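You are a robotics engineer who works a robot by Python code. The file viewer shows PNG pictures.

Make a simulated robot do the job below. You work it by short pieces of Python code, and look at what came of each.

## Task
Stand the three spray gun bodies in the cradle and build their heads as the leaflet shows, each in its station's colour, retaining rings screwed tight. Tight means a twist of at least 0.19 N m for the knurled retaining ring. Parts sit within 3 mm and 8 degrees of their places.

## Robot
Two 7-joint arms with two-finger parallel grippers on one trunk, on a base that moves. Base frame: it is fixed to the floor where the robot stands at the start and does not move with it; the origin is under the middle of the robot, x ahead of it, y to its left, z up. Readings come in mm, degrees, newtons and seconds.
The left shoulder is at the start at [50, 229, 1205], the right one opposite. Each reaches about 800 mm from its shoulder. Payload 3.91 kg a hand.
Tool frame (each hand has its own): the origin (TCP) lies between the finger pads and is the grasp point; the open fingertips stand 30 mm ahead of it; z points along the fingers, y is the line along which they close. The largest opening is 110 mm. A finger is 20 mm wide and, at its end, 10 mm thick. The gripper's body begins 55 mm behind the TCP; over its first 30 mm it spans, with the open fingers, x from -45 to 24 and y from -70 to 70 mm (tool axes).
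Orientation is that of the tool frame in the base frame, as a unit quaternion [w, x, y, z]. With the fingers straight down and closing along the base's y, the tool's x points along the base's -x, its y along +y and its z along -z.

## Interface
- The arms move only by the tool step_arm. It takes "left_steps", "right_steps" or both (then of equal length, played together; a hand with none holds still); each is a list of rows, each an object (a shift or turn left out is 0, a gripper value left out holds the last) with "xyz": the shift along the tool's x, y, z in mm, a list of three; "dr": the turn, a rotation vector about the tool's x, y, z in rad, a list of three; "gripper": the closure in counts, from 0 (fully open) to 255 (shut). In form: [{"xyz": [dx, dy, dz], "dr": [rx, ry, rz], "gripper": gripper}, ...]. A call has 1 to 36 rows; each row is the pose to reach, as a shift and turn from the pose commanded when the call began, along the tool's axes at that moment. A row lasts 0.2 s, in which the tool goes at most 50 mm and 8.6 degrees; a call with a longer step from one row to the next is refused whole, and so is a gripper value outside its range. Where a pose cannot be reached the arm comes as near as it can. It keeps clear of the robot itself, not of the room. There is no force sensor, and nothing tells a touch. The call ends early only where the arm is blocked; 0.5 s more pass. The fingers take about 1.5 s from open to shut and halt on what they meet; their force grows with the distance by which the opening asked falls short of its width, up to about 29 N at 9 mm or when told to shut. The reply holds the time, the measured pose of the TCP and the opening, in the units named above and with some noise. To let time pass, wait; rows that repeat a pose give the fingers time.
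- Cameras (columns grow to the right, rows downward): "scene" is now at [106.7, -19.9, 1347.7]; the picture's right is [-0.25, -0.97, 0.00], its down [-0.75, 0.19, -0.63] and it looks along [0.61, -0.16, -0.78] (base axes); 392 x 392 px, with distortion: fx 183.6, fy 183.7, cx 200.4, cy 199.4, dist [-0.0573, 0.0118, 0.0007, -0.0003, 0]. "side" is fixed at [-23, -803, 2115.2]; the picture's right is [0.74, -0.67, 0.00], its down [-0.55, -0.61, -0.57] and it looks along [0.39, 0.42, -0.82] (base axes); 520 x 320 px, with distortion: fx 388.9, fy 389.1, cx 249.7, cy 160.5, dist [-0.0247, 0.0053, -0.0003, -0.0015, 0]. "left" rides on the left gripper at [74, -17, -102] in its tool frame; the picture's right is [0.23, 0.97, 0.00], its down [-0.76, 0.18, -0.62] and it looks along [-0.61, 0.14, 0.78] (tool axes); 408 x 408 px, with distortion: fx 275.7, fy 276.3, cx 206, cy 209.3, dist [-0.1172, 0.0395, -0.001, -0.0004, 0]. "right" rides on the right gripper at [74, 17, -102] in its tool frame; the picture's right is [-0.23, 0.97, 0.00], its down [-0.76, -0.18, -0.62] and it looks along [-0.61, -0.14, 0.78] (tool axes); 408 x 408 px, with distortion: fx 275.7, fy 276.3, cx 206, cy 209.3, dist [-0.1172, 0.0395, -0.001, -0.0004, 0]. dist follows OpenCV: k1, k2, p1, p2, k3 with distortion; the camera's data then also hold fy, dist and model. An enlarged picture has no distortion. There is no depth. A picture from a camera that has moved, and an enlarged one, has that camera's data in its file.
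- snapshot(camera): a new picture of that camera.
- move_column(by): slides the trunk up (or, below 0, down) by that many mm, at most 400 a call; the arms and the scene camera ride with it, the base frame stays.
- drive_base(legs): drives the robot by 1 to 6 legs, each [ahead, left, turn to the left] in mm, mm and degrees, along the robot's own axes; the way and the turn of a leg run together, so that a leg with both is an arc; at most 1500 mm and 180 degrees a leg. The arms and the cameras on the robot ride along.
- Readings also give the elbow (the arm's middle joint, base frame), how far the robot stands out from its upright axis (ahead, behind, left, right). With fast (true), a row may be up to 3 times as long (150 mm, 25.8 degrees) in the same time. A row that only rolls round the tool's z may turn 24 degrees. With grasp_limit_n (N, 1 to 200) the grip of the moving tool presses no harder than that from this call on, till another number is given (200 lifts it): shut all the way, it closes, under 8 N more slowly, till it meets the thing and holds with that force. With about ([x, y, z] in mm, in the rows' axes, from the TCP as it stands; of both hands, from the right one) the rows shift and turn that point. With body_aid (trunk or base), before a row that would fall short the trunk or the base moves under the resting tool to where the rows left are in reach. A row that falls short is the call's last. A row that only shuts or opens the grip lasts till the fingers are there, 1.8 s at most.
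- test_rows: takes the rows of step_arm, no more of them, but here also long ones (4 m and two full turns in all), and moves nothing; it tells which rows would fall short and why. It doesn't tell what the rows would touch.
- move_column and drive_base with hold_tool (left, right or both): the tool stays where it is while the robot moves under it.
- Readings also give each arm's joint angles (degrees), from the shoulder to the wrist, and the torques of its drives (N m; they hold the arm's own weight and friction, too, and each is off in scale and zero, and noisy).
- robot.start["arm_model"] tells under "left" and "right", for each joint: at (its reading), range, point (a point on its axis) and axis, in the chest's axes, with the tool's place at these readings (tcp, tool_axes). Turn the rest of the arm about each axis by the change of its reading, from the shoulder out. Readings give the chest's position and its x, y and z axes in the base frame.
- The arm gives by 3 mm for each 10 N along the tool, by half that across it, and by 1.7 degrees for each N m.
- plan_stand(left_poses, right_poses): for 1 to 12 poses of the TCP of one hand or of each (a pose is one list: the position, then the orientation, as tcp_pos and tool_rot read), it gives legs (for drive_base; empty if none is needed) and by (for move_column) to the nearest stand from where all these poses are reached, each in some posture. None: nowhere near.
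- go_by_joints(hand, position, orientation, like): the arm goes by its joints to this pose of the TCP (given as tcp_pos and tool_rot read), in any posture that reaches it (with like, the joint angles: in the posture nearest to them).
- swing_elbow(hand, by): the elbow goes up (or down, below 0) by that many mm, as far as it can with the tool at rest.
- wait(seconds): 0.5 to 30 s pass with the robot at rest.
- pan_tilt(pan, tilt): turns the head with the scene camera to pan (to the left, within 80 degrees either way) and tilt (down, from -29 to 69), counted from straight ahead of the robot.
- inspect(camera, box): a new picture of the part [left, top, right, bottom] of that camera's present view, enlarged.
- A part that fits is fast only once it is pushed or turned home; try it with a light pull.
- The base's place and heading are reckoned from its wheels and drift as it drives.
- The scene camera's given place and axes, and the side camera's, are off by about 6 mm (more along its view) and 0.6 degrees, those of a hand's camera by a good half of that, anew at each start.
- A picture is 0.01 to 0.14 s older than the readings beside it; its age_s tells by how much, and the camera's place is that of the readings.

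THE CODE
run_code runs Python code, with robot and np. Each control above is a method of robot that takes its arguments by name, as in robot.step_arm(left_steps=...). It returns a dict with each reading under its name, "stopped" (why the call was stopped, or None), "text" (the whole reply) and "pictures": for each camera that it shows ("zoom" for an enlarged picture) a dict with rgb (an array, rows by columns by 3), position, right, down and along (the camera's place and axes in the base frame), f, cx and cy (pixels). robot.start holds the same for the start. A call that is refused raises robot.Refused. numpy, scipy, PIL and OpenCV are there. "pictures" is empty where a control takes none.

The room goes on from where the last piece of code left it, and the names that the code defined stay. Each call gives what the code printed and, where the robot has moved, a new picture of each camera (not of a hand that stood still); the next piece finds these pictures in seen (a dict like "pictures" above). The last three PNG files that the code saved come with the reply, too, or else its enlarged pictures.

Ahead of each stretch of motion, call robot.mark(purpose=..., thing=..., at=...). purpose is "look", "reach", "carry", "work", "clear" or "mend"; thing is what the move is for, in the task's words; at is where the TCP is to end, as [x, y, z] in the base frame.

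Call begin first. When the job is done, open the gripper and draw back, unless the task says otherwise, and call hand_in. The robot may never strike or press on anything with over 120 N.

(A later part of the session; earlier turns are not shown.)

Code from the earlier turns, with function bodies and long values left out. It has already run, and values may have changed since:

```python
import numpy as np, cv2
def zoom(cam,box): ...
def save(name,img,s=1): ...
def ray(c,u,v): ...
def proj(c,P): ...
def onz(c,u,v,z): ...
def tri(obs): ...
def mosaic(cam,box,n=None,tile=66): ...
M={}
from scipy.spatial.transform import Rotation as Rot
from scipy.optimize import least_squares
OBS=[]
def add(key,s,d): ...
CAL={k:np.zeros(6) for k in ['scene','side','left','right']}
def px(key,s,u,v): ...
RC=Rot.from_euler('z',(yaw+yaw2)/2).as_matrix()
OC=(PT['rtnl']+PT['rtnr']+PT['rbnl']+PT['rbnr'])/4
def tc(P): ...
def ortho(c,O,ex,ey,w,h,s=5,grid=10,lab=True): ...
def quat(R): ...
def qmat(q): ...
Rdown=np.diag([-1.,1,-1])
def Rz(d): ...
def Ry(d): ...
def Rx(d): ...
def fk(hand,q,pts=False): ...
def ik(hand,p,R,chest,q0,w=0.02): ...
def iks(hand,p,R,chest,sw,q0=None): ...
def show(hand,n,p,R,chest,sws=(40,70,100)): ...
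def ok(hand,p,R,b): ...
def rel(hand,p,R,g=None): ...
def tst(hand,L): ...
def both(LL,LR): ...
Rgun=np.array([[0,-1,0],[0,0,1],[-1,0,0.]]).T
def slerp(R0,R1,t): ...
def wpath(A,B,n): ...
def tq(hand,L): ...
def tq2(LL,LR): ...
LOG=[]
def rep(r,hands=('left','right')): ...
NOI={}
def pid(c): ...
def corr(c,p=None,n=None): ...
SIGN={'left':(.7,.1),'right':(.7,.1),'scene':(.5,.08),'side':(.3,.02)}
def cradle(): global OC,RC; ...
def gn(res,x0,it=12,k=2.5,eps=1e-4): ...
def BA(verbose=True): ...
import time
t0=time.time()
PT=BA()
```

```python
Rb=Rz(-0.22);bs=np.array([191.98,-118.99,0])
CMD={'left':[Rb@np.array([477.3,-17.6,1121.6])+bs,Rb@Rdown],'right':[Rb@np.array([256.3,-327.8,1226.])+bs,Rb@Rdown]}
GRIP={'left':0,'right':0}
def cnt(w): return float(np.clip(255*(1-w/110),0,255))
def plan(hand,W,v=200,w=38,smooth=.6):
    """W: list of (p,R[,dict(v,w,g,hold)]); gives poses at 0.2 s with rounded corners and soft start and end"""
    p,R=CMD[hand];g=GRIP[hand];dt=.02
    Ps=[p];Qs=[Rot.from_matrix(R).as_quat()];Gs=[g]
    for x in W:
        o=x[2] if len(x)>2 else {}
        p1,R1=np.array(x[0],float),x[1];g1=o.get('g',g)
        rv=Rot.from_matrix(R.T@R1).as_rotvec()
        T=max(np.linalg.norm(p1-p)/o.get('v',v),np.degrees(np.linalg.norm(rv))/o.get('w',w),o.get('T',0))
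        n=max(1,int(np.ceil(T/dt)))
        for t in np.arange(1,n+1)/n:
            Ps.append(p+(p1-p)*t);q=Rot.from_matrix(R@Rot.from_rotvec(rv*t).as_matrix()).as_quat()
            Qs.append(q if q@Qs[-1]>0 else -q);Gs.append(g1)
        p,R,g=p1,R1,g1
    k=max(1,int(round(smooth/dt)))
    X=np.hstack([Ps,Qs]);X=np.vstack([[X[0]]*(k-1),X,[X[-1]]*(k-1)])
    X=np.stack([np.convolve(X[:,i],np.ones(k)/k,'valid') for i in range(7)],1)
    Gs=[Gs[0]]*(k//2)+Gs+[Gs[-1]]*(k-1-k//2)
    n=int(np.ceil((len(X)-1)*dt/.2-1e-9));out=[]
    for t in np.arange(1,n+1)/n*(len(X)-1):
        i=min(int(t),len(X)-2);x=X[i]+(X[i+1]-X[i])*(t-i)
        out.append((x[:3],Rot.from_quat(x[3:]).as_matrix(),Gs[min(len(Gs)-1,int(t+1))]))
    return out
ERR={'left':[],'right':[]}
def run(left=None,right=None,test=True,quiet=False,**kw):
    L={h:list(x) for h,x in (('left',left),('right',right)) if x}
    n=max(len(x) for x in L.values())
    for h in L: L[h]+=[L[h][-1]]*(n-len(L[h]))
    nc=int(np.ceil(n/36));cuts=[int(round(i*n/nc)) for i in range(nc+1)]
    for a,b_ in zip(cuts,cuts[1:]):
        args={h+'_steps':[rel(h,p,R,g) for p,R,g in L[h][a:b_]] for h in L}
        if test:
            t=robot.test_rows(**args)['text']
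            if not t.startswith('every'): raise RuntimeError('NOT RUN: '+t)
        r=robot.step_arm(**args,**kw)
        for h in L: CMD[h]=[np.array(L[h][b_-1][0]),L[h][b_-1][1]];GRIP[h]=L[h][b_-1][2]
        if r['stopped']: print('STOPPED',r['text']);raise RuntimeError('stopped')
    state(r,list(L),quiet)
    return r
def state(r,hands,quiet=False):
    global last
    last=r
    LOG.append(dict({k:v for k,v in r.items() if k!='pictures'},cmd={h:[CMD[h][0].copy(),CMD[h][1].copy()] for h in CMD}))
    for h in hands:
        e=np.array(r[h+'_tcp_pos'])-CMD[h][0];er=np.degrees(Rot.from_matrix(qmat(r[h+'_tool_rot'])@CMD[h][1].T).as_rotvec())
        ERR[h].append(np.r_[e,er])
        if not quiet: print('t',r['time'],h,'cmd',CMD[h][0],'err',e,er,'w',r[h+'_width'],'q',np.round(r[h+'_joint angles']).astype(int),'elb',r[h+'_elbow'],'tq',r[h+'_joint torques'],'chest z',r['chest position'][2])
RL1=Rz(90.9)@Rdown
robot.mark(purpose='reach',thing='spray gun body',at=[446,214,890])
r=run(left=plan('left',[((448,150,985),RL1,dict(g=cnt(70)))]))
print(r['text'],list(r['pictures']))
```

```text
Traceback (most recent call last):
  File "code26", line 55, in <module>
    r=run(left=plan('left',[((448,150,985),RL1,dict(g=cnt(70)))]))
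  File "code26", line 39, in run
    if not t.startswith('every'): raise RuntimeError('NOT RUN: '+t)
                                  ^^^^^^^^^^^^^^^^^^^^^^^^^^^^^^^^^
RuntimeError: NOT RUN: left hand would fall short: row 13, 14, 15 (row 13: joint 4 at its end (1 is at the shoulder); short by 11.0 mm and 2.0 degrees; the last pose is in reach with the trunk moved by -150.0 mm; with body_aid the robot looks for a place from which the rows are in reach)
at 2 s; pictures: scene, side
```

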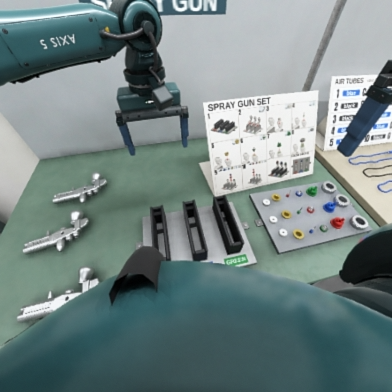

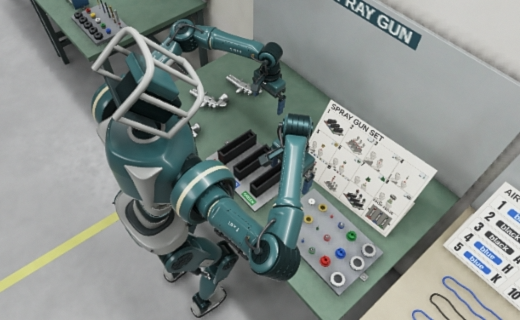

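```python
r=run(left=plan('left',[((482,165,965),RL1,dict(g=cnt(70)))]))
print(r['text'],list(r['pictures']))
```

```text
t 5.4 left cmd [482. 165. 965.] err [-1.8 -0.  -0.2] [0.08 0.08 0.07] w 69.9 q [ 101   80 -114  139 -100   80  -29] elb [315.2, 409.8, 1210.4] tq [7.46, -0.26, 4.3, 1.59, 0.02, 0.01, 0.29] chest z 1206.2
time: 5.4
left_tcp_pos: [480.2, 165.0, 964.8]
left_tool_rot: [0.0, 0.713, -0.701, -0.001]
left_width: 69.9
left_joint angles: [100.6, 79.6, -114.4, 139.4, -99.5, 79.6, -28.6]
left_joint torques: [7.46, -0.26, 4.3, 1.59, 0.02, 0.01, 0.29]
left_elbow: [315.2, 409.8, 1210.4]
right_tcp_pos: [447.4, -449.7, 1226.4]
right_tool_rot: [0.0, 0.002, 1.0, 0.0]
right_width: 110.0
right_joint angles: [19.3, 117.4, 15.0, 126.3, -47.4, 100.0, -140.9]
right_joint torques: [2.52, 9.01, 3.62, -3.5, 0.07, -0.02, 0.03]
right_elbow: [211.1, -620.5, 1350.8]
left joints allow a turn about the tool's z of: [140.0, -200.0]
trunk travel left (down, up): [-425.0, 78.0]
robot x, y, heading: [193.0, -120.4, -0.2]
stands out: [344.0, 295.0, 594.0, 576.0]
chest position: [193.1, -118.8, 1206.2]
chest axes: [[1.0, -0.0039, 0.0], [0.0039, 1.0, 0.0], [0.0, 0.0, 1.0]]
head pan, tilt: [-14.4, 50.8] []
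at 5 s; pictures: scene, left, side
```

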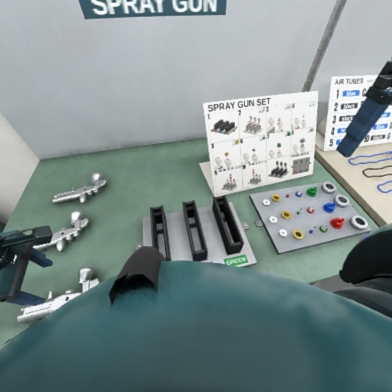

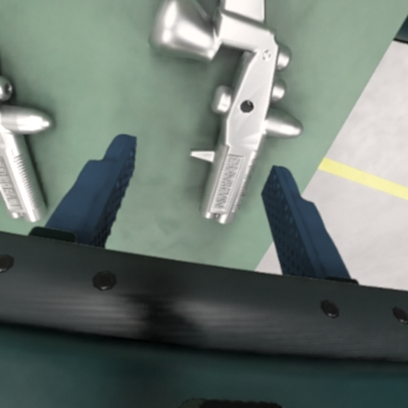

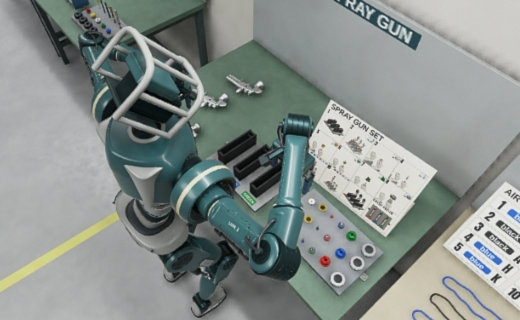

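```python
M['L2gun']=mosaic('left',[145,0,310,232])
save('a.png',M['L2gun']['rgb'],1)
print(M['L2gun']['position'],M['L2gun']['rgb'].shape)
```

```text
[ 498.3   90.8 1066.5] (1521, 1143, 3)
at 5 s; pictures: a.png
```

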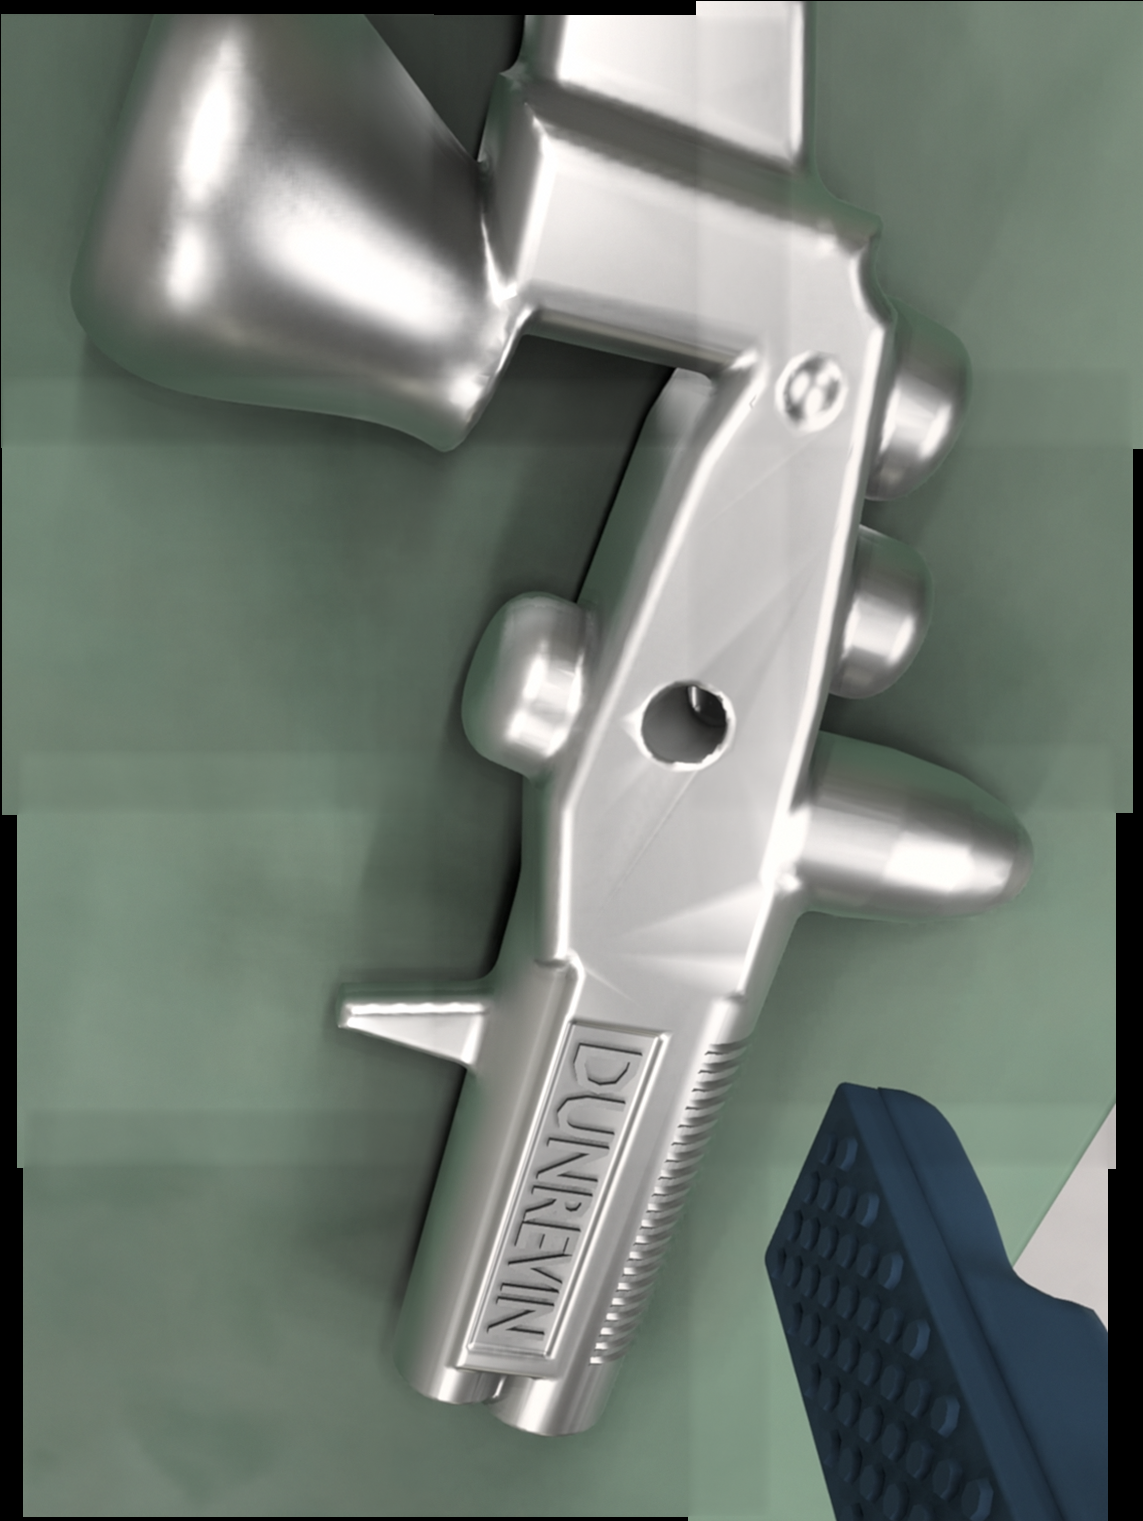

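```python
add('L2gun',1,dict(g1hole=(686,725),g1dimple=(811,392),g1lab1=(667,1033),g1lab2=(555,1357),g1lab3=(469,1349),g1lab4=(572,1021),g1spike=(342,1007)))
add('L0gun',1.3,dict(g1lab3=(1236,700),g1lab4=(924,622),g1spike=(851,795)))
add('C1gun',1.2,dict(g1lab3=(146,1135),g1lab4=(352,1080),g1spike=(363,998)))
add('C0gun',2,dict(g1spike=(582,1049)))
PT=BA();cradle()
for n in PT:
    if n[:2] in('g1','g2','g3') or n in('Tnl','Pnl'): print(n,PT[n])
# table height from the tray's foot
print(tri([px('R0tr',1.25,1239,86),px('C0tr',2,411,938),px('S0tr',1.6,145,456)]))
print('horn',tri([px('L2gun',1,1028,862),px('L0gun',1.3,921,170),px('C0gun',2,724,1303)]))
ims=[ortho(corr(M[k]),[0,0,866],[0,-1,0],[1,0,0],(-270,-60),(390,540),5) for k in ['L2gun','L0gun']]
save('a.png',np.vstack(ims))
```

```text
{'scene': array([ 0.48, -2.07, -8.65, -0.19,  0.43, -0.12]), 'side': array([ -3.44,  -0.39, -12.99,  -0.15,   0.17,   0.  ]), 'left': array([-0.36,  2.74,  1.73, -0.02, -0.02,  0.45]), 'right': array([ 0.04, -0.25,  3.8 ,  0.1 ,  0.11,  0.14])} rms 0.623949251988447
left [ 403.2  -35.9 1223.9] [ 0.04 -0.1  -0.12  0.02  0.1   0.01]
left [ 498.3   90.8 1066.5] [ 0.13  0.37 -0.07 -0.01 -0.08  0.08]
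left [ 594.6 -154.6 1223.3] [-0.22  0.03  0.4  -0.02 -0.02 -0.01]
right [ 181.2 -310.8 1327.7] [-0.5   0.41  0.22  0.03 -0.03  0.06]
right [ 372.9 -430.6 1328.3] [ 0.51 -0.44  0.15 -0.01  0.05 -0.02]
scene [ 106.7  -19.9 1347.7] [ 0.41 -0.17  0.04  0.01  0.03  0.04]
scene [ 298.6 -139.3 1347.7] [-0.41  0.15 -0.11 -0.01 -0.02 -0.05]
side [ -23.  -803.  2115.2] [-0.01 -0.   -0.03 -0.    0.    0.  ]
  off C1gun g1lab3 [ 5.21 -0.52]
  off C1gun g1spike [-2.53 -0.23]
[-2.29 -2.32] [473.14 -92.13 864.61]
Pnl [438.76 -35.81 862.97]
Tnl [ 433.78 -408.33  867.54]
g1dimple [453.25 112.81 876.37]
g1hole [454.39 147.45 875.35]
g1lab1 [443.8  185.27 874.79]
g1lab2 [442.86 239.94 874.94]
g1lab3 [455.74 241.52 875.53]
g1lab4 [456.35 186.21 875.37]
g1spike [484.82 195.35 867.36]
g2dimple [651.98 158.22 875.78]
g2hole [648.98 192.86 875.18]
g3dimple [822.13 114.29 876.27]
g3hole [821.28 148.6  875.62]
(array([ 433.64, -408.72,  853.84]), [0.5232397076707078, 0.2894539049112803, 0.3001446520381965])
horn (array([403.05, 157.85, 862.37]), [0.7406275082253222, 0.5121719160260977, 1.2452775414754613])
at 5 s; pictures: a.png
```

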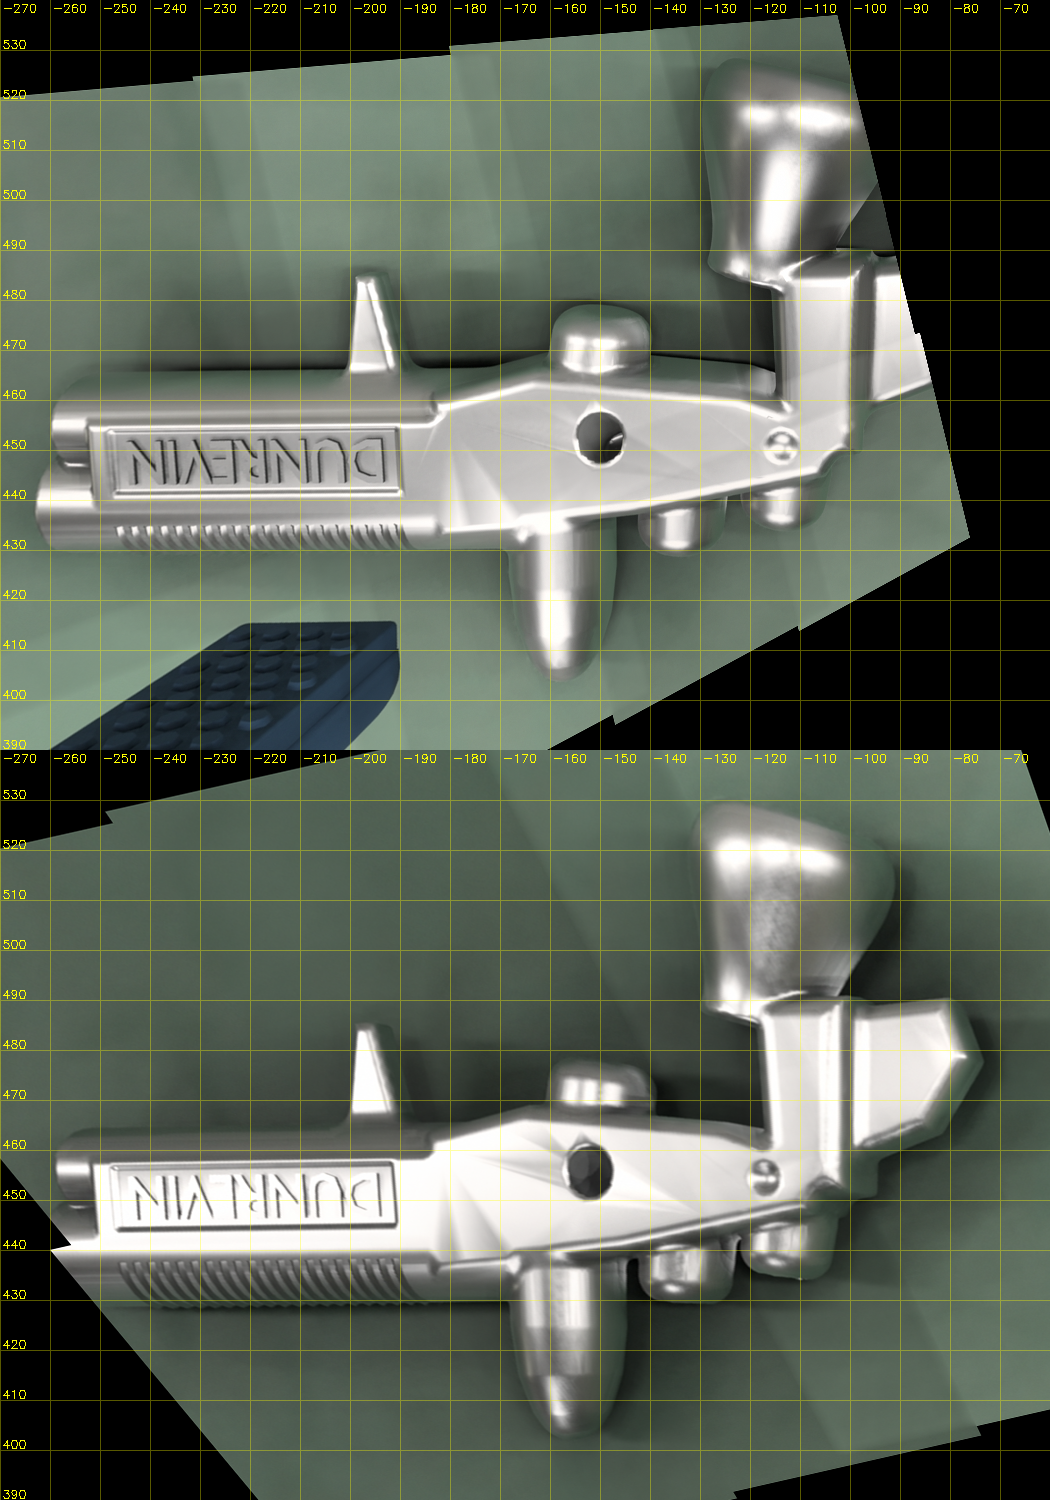

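```python
RL1=Rz(90.8)@Rdown
P=plan('left',[((447.5,214.5,928),RL1,dict(v=130)),((447.5,214.5,888),RL1,dict(v=70))],smooth=.4)
P.append((P[-1][0],P[-1][1],255))
r=run(left=P)
```

```text
t 8.2 left cmd [447.5 214.5 888. ] err [-1.7 -0.9  0. ] [ 0.24 -0.08  0.01] w 35.3 q [  90   90 -122  137 -115   68  -37] elb [260.8, 418.9, 1194.5] tq [5.54, 1.4, 3.9, 2.72, 0.22, 0.1, 0.31] chest z 1206.2
at 8 s; pictures: scene, left, side
```

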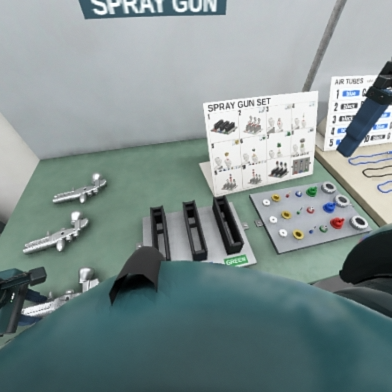

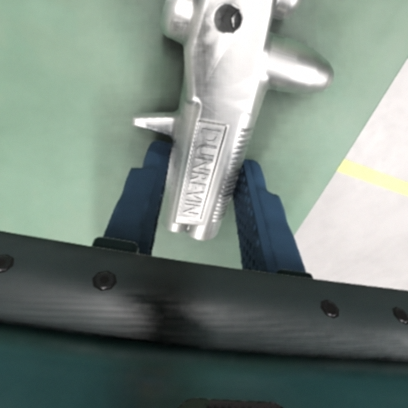

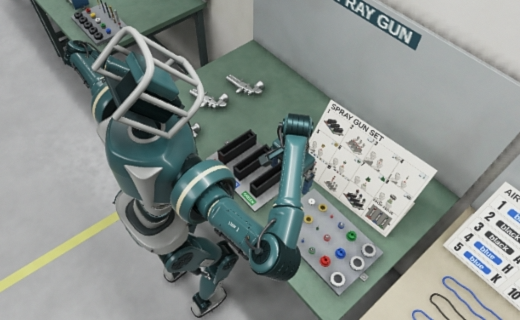

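```python
M['L3gun']=mosaic('left',[125,0,340,245])
save('a.png',M['L3gun']['rgb'],.8)
def gunframe(hole,yaw):
    """body lying on the table: origin in the cross hole's middle, columns a (along slot), v (cup axis), w"""
    U=np.array([0,-1,.015]);V=np.array([1,0,.07]);U/=np.linalg.norm(U);V-=U*(U@V);V/=np.linalg.norm(V);W=np.cross(U,V)
    t=np.radians(12.5);R=Rz(yaw)@np.stack([U*np.cos(t)-V*np.sin(t),U*np.sin(t)+V*np.cos(t),W],1)
    return np.array(hole)-10*R[:,2],R
G0,GR=gunframe(PT['g1hole'],0.8)
CUP=GR.T@(np.array([514,109.5,872])-G0);print('cup',CUP)
for n in ['g1dimple','g1spike','g1lab1','g1lab2','g1lab3','g1lab4']: print(n,GR.T@(PT[n]-G0))
print('horn',GR.T@(np.array([403.05,157.85,862.4])-G0))
CUP[2]=0
def handpose(hand,G0,GR,G1,GR1):
    D=GR1@GR.T
    return (G1+D@(CMD[hand][0]-G0),D@CMD[hand][1])
H=np.array([610,-10,1078.]);HY=-35
Rg=Rz(HY)@Rgun
B=handpose('left',G0,GR,H-Rg@CUP,Rg);print(B)
A=(CMD['left'][0]+[4,0,32],CMD['left'][1])
W=[(A[0],A[1],dict(v=80))]+wpath(A,B,6)
PL=plan('left',W,v=170,w=32);print(len(PL))
# lowest point of the body on the way
gp=np.array([[3,-51,0],[-100,-48,-9],[-104,-14,-8],[60,35,-4],[25,67,-18],[40,-10,-8]])
for p,R,g in PL[::2]:
    Q=p+(R@CMD['left'][1].T@((G0+gp@GR.T)-CMD['left'][0]).T).T;print(p,Q[:,2].min().round(),Q[:,1].min().round())
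print(robot.test_rows(left_steps=[rel('left',p,R) for p,R,g in PL])['text'])
chest=np.array([192.5,-119,1205.8])
for sw in (70,85,100): print(iks('right',H+[0,-20,90],Rz(-215)@Rdown,chest,sw),iks('right',H+[0,0,17],Rz(-215)@Rdown,chest,sw))
```

```text
cup [25.11 65.65  1.95]
g1dimple [34.16  5.95 10.62]
g1spike [-53.06  19.5    0.57]
g1lab1 [-34.89 -18.01  10.71]
g1lab2 [-88.24 -29.95  11.69]
g1lab3 [-92.4  -17.64  11.4 ]
g1lab4 [-38.35  -5.91  10.43]
horn [  0.21 -53.17   0.82]
(array([641.58,  77.01, 993.  ]), array([[-0.55, -0.18,  0.82],
       [-0.81, -0.14, -0.57],
       [ 0.22, -0.97, -0.07]]))
20
[447.83 214.5  890.64] 855.0 81.0
[452.54 213.23 907.8 ] 872.0 80.0
[477.94 201.04 913.89] 875.0 66.0
[515.73 180.75 909.17] 866.0 44.0
[550.5  160.03 911.6 ] 866.0 23.0
[580.9  139.66 920.51] 874.0 5.0
[605.86 120.32 934.96] 891.0 -12.0
[624.52 102.68 953.75] 914.0 -25.0
[636.08  87.37 975.59] 941.0 -35.0
[640.95  78.23 990.92] 959.0 -40.0
every row is in reach
(array([ 92.59,  -6.7 , -63.54,  74.69, -94.66, 115.88, 115.92]), np.float64(5.311708030451811e-13), array([ 547.53, -294.11, 1228.5 ])) (array([  85.38,   -7.78,  -69.22,   75.94, -100.14,  109.48,  116.12]), np.float64(3.491158038645584e-13), array([ 546.66, -287.6 , 1188.3 ]))
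(array([100.98,  -3.52, -74.85,  74.69, -82.9 , 106.66, 115.71]), np.float64(3.533679858667582e-13), array([ 544.05, -309.76, 1269.61])) (array([ 94.18,  -5.38, -80.18,  75.94, -88.22, 100.14, 116.83]), np.float64(5.359390037408613e-12), array([ 548.18, -299.39, 1231.55]))
(array([109.81,  -2.07, -86.48,  74.69, -71.5 ,  97.66, 113.61]), np.float64(1.888184372117314e-13), array([ 532.82, -316.93, 1311.68])) (array([103.26,  -4.71, -91.34,  75.94, -76.6 ,  90.86, 115.59]), np.float64(1.935324177117309e-13), array([ 541.69, -302.71, 1275.8 ]))
at 8 s; pictures: scene, side, a.png
```

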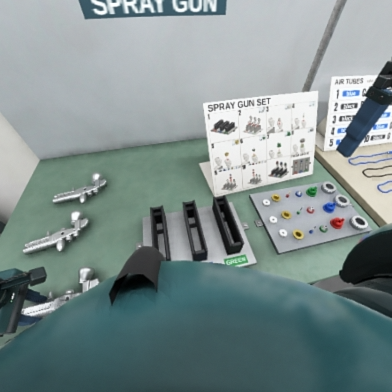

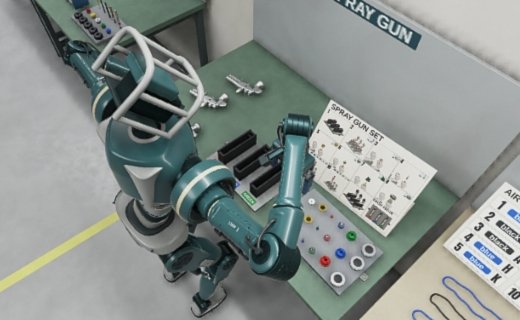

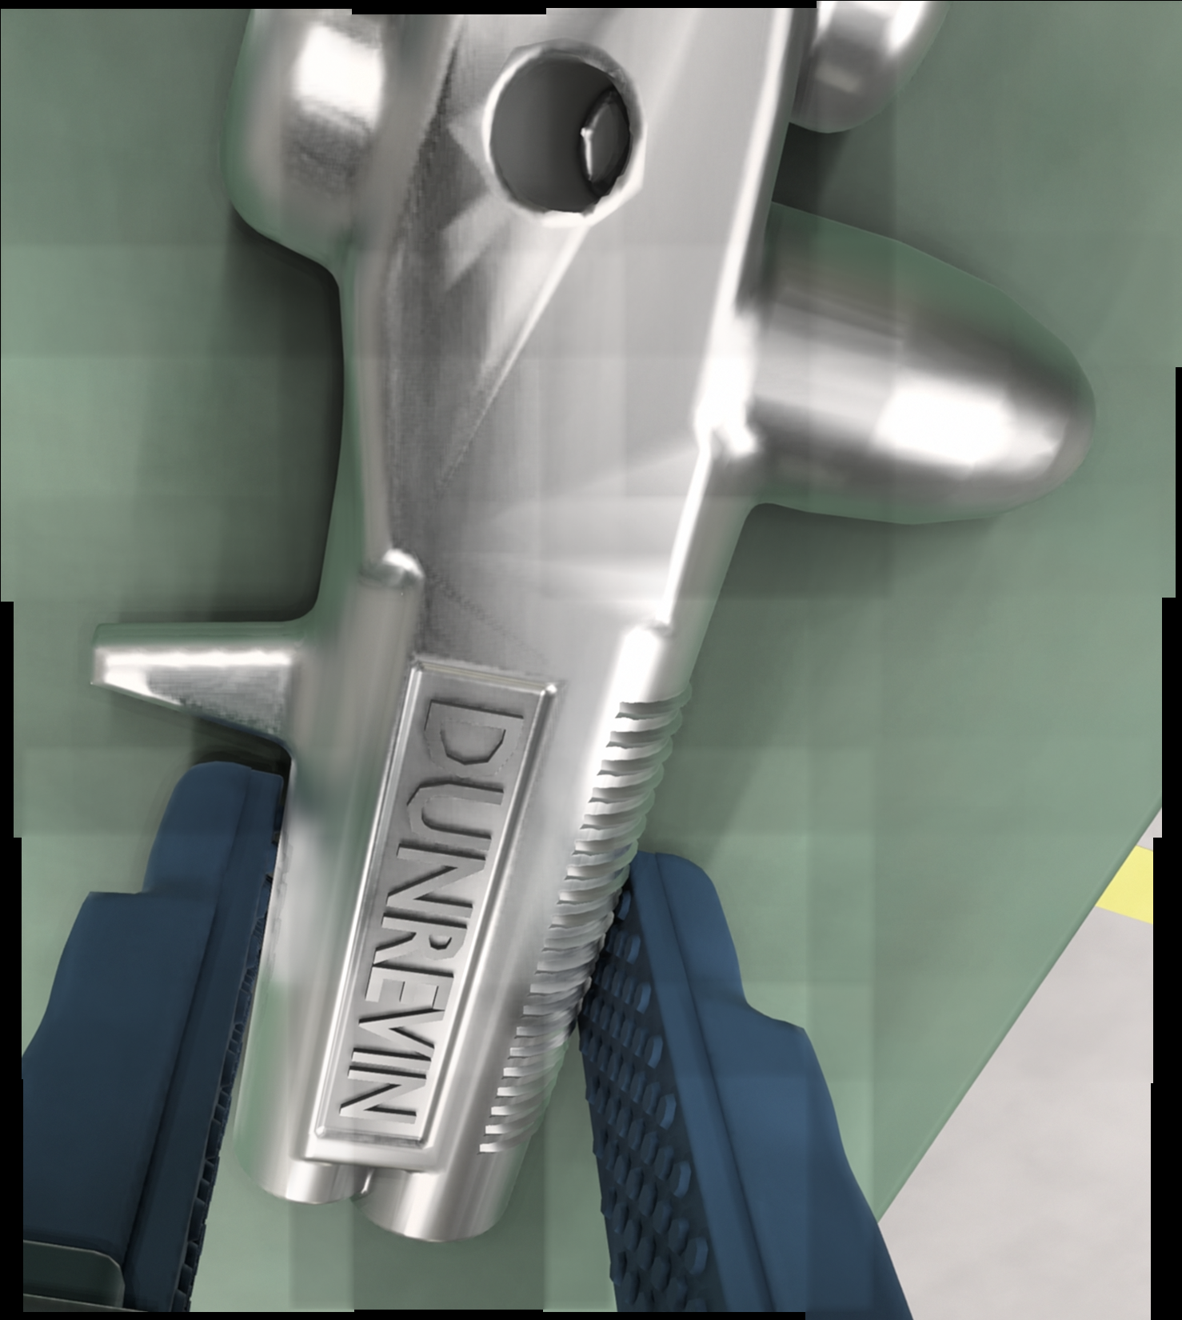

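```python
H=np.array([610,-10,1065.])
def to_handover(G0,GR,bump=55,up=32,dx=4):
    B=handpose('left',G0,GR,H-Rg@CUP,Rg)
    A=(CMD['left'][0]+[dx,0,up],CMD['left'][1])
    W=[(A[0],A[1],dict(v=80))]+[(p+[0,0,bump*np.sin(np.pi*((i+1)/8)**.9)],R) for i,(p,R) in enumerate(wpath(A,B,8))]
    PL=plan('left',W,v=170,w=32)
    for p,R,g in PL[::2]:
        Q=p+(R@CMD['left'][1].T@((G0+gp@GR.T)-CMD['left'][0]).T).T;print(p,Q[:,2].min().round(),Q[:,1].min().round(),end=' | ')
    print()
    return PL
PL=to_handover(G0,GR)
robot.mark(purpose='carry',thing='spray gun body',at=[float(x) for x in PL[-1][0]])
r=run(left=PL)
```

```text
[447.83 214.5  890.64] 855.0 81.0 | [452.56 213.24 909.36] 874.0 80.0 | [478.   201.09 930.21] 891.0 66.0 | [515.88 180.77 944.6 ] 901.0 44.0 | [550.76 160.01 957.08] 911.0 23.0 | [581.23 139.59 966.88] 921.0 4.0 | [606.19 120.23 973.5 ] 929.0 -12.0 | [624.78 102.59 977.26] 937.0 -25.0 | [636.39  87.25 979.13] 945.0 -35.0 | [641.06  78.19 979.9 ] 948.0 -40.0 | 
t 15.7 left cmd [641.58  77.01 980.  ] err [ 0.32 -0.11  0.  ] [ 0.25 -0.08 -0.05] w 35.3 q [  -9   51  -17  122 -138    5  -76] elb [232.9, 346.3, 1003.4] tq [8.88, 9.95, 4.91, 5.45, 0.43, -1.57, 0.56] chest z 1205.3
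at 16 s; pictures: scene, left, side
```

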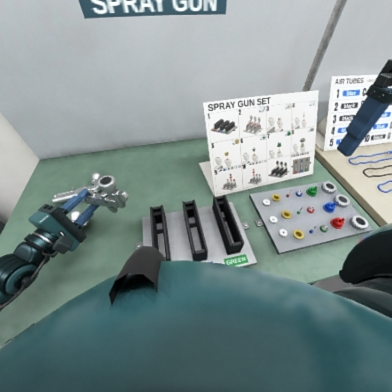

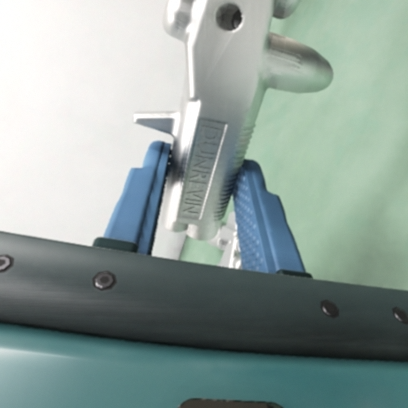

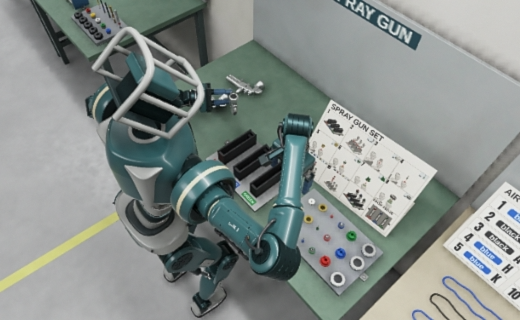

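```python
M['C4ho']=mosaic('scene',[72,165,132,220])
M['S4ho']=mosaic('side',[195,78,265,122])
def draw(c,lines,s=1,gam=1):
    im=c['rgb']
    if gam!=1: im=(255*(im/255.)**gam).astype(np.uint8)
    im=cv2.resize(im,None,fx=s,fy=s,interpolation=cv2.INTER_CUBIC)
    for L in lines:
        uv=(proj(c,L)+.5)*s-.5
        if len(uv)==1: cv2.circle(im,tuple(np.round(uv[0]*16).astype(int)),3*16,(255,0,0),1,cv2.LINE_AA,4)
        else: cv2.polylines(im,[np.round(uv*16).astype(np.int32)],False,(255,0,0),1,cv2.LINE_AA,4)
    return im
def circ(c,r,R=np.eye(3),n=72,ax=(0,1)):
    t=np.linspace(0,2*np.pi,n+1);return np.array(c)+r*(np.outer(np.cos(t),R[:,ax[0]])+np.outer(np.sin(t),R[:,ax[1]]))
GP=dict(hole=[0,0,10.3],dimple=[34.2,6,10.6],spike=[-53.1,19.5,0],horn=[0.2,-53.2,0],lab1=[-34.9,-18,10.8],lab2=[-88.2,-30,10.8],lab3=[-92.4,-17.6,10.8],lab4=[-38.4,-5.9,10.8])
def gunlines(G,R):
    L=[[G+R@np.array(p)] for p in GP.values()]
    L+=[circ(G+R@CUP,18,R,ax=(0,2)),circ(G+R@(CUP+[0,10,0]),10.5,R,ax=(0,2))]
    return L
Gh=H-Rg@CUP
save('a.png',draw(corr(M['C4ho']),gunlines(Gh,Rg),2.5));save('b.png',draw(corr(M['S4ho']),gunlines(Gh,Rg),2.5))
```

```text
at 16 s; pictures: a.png, b.png
```

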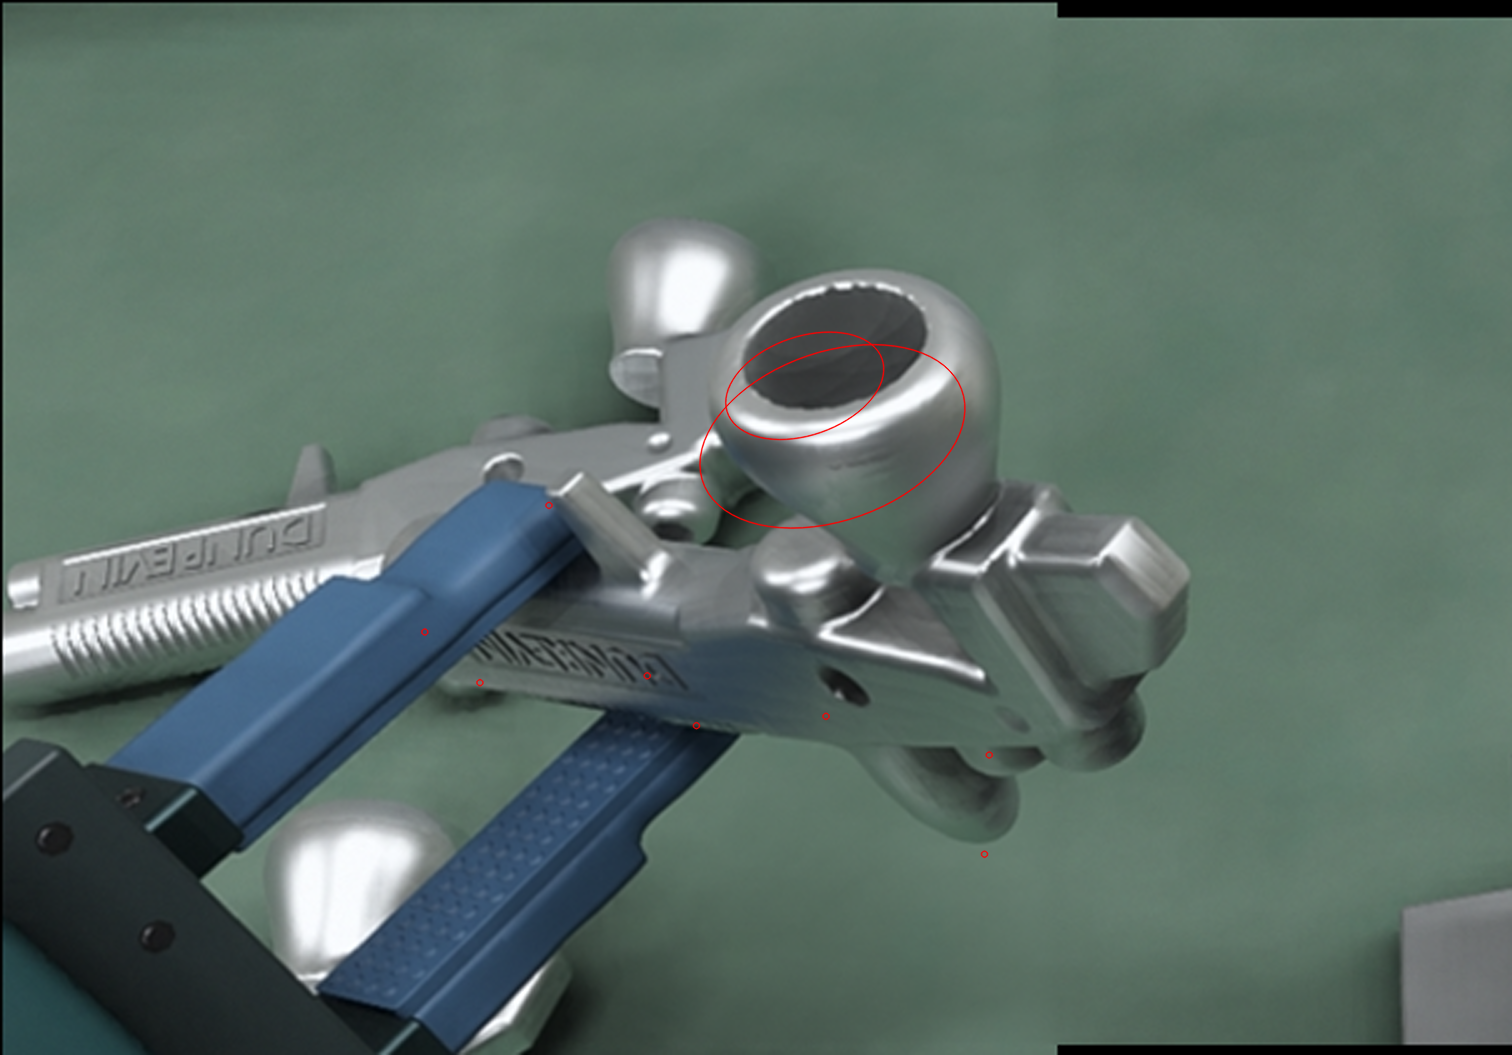

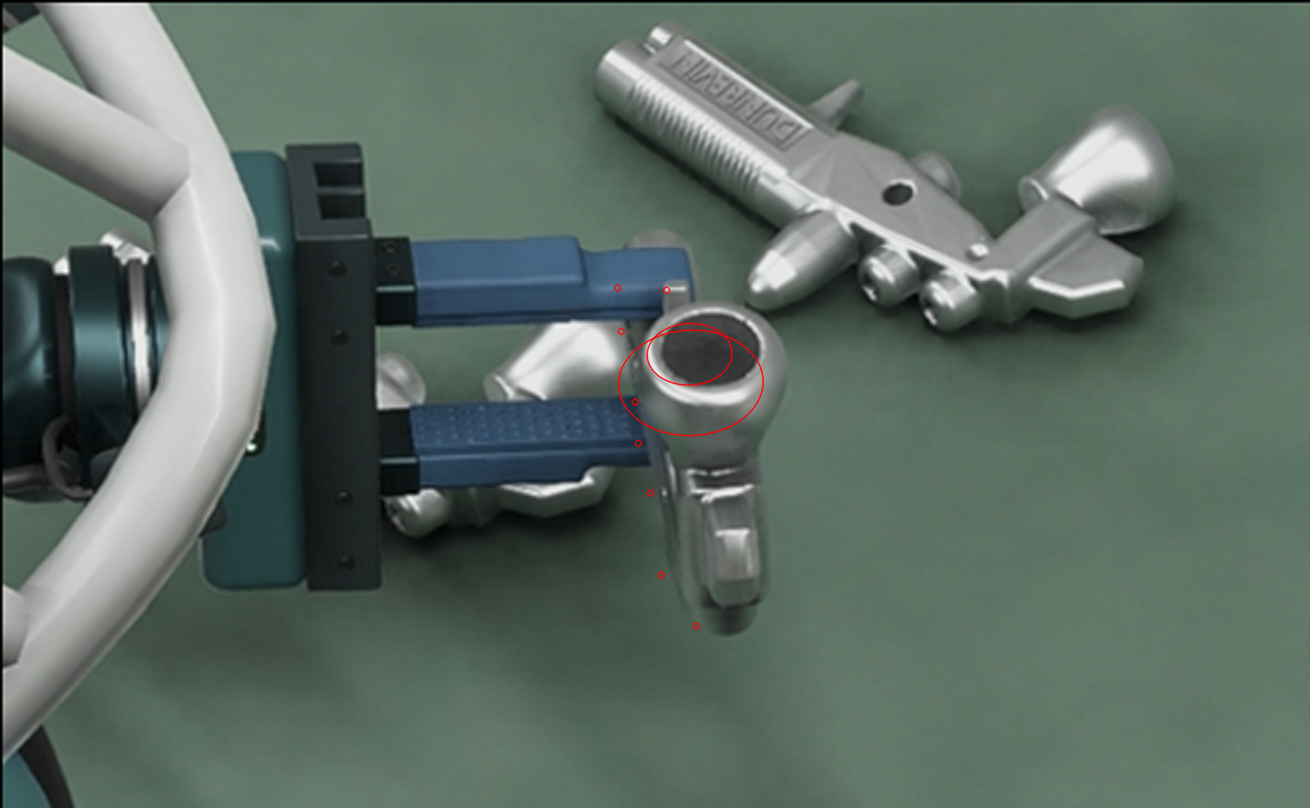

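```python
q0=np.array(last['right_joint angles'])
via=(np.array([590,-200,1160.]),Rz(-165)@Rdown)
q1,e,el=iks('right',via[0],via[1],chest,95);print(q1,e,el)
for t in np.linspace(0,1,9):
    p,R,P=fk('right',q0+(q1-q0)*t,True);print(p+chest,R[:,2],'elbow',P[3]+chest)
print('mouth',tri([px('C4ho',2.5,835,346),px('S4ho',2.5,711,347)]),'spike',tri([px('C4ho',2.5,571,485),px('S4ho',2.5,675,286)]),Gh+Rg@np.array(GP['spike']))
```

```text
[109.27  29.67 -86.1  104.72 -70.21  98.44  62.1 ] 1.598120742618073e-13 [ 505.57 -484.14 1299.22]
[ 448.77 -447.16 1228.18] [-0. -0. -1.] elbow [ 212.39 -620.5  1351.76]
[ 463.88 -462.36 1211.98] [ 0.04  0.19 -0.98] elbow [ 214.74 -644.89 1292.7 ]
[ 486.83 -458.46 1192.07] [ 0.05  0.35 -0.93] elbow [ 239.63 -656.84 1238.66]
[ 515.16 -434.39 1175.27] [ 0.03  0.47 -0.88] elbow [ 283.17 -655.82 1198.17]
[ 543.17 -392.9  1165.52] [-0.03  0.51 -0.86] elbow [ 338.42 -642.05 1177.49]
[ 565.01 -340.2  1162.51] [-0.09  0.49 -0.87] elbow [ 396.65 -616.36 1179.6 ]
[ 577.97 -284.74 1162.61] [-0.13  0.38 -0.91] elbow [ 448.77 -580.19 1203.78]
[ 584.23 -235.5  1161.94] [-0.1   0.22 -0.97] elbow [ 486.91 -535.4  1245.9 ]
[ 590. -200. 1160.] [-0.  0. -1.] elbow [ 505.57 -484.14 1299.22]
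mouth (array([ 613.06,  -15.  , 1078.63]), [0.2815697831013369, 0.2815697831012119]) spike (array([ 654.01,   49.  , 1023.7 ]), [0.6408635250682235, 0.6408635250680693]) [ 654.86   54.07 1018.85]
at 16 s; pictures: none, as the robot has not moved
```

```python
Rr=Rz(-180+HY)@Rdown
pre=H+[0,-20,85]
q1,e,el=iks('right',pre,Rr,chest,95);print(q1,e,el)
print(min((fk('right',q0+(q1-q0)*t)[0]+chest)[2] for t in np.linspace(0,1,21)))
robot.mark(purpose='reach',thing='spray gun body',at=[610,-10,1083])
r=robot.go_by_joints(hand='right',position=[float(x) for x in pre],orientation=quat(Rr),like=[float(x) for x in q1])
CMD['right']=[pre.copy(),Rr.copy()]
print(r['stopped']);state(r,['right','left'])
```

```text
[105.22  -1.88 -83.82  76.39 -76.4   98.88 115.15] 2.262918948709508e-13 [ 540.23 -318.03 1289.01]
1149.9999999999998
None
t 21.1 right cmd [ 610.  -30. 1150.] err [-0.2  1.5 -0.8] [ 0.07 -0.14 -0.28] w 110.0 q [105  -2 -83  76 -77  99 115] elb [539.2, -315.9, 1286.6] tq [12.7, 2.9, 5.46, -1.07, 0.11, -0.07, 0.08] chest z 1203.2
t 21.1 left cmd [641.58  77.01 980.  ] err [ 0.42 -0.01 -0.2 ] [0.15 0.13 0.02] w 35.3 q [  -9   51  -17  122 -138    5  -76] elb [232.9, 346.3, 1003.4] tq [8.27, 10.1, 4.8, 5.61, 0.3, -1.54, 0.53] chest z 1203.2
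at 21 s; pictures: scene, right, side
```

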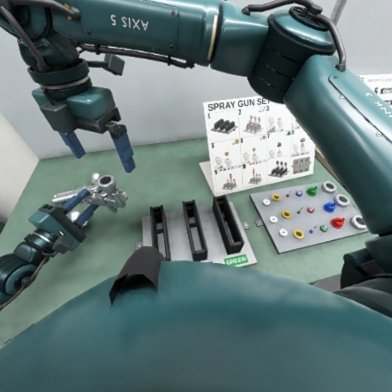

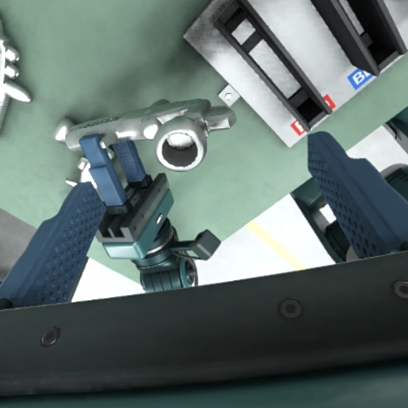

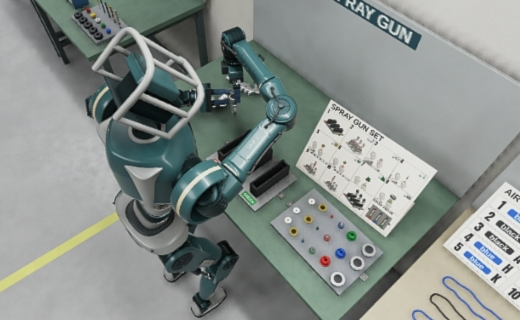

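```python
M['R5']=mosaic('right',[50,90,245,230])
M['R5cr']=mosaic('right',[180,0,408,185])
M['C5']=mosaic('scene',[55,125,140,220])
save('a.png',M['R5']['rgb'],1.1);save('b.png',(255*(M['R5cr']['rgb']/255.)**.75),1);save('c.png',M['C5']['rgb'],1.8)
```

```text
at 21 s; pictures: a.png, b.png, c.png
```

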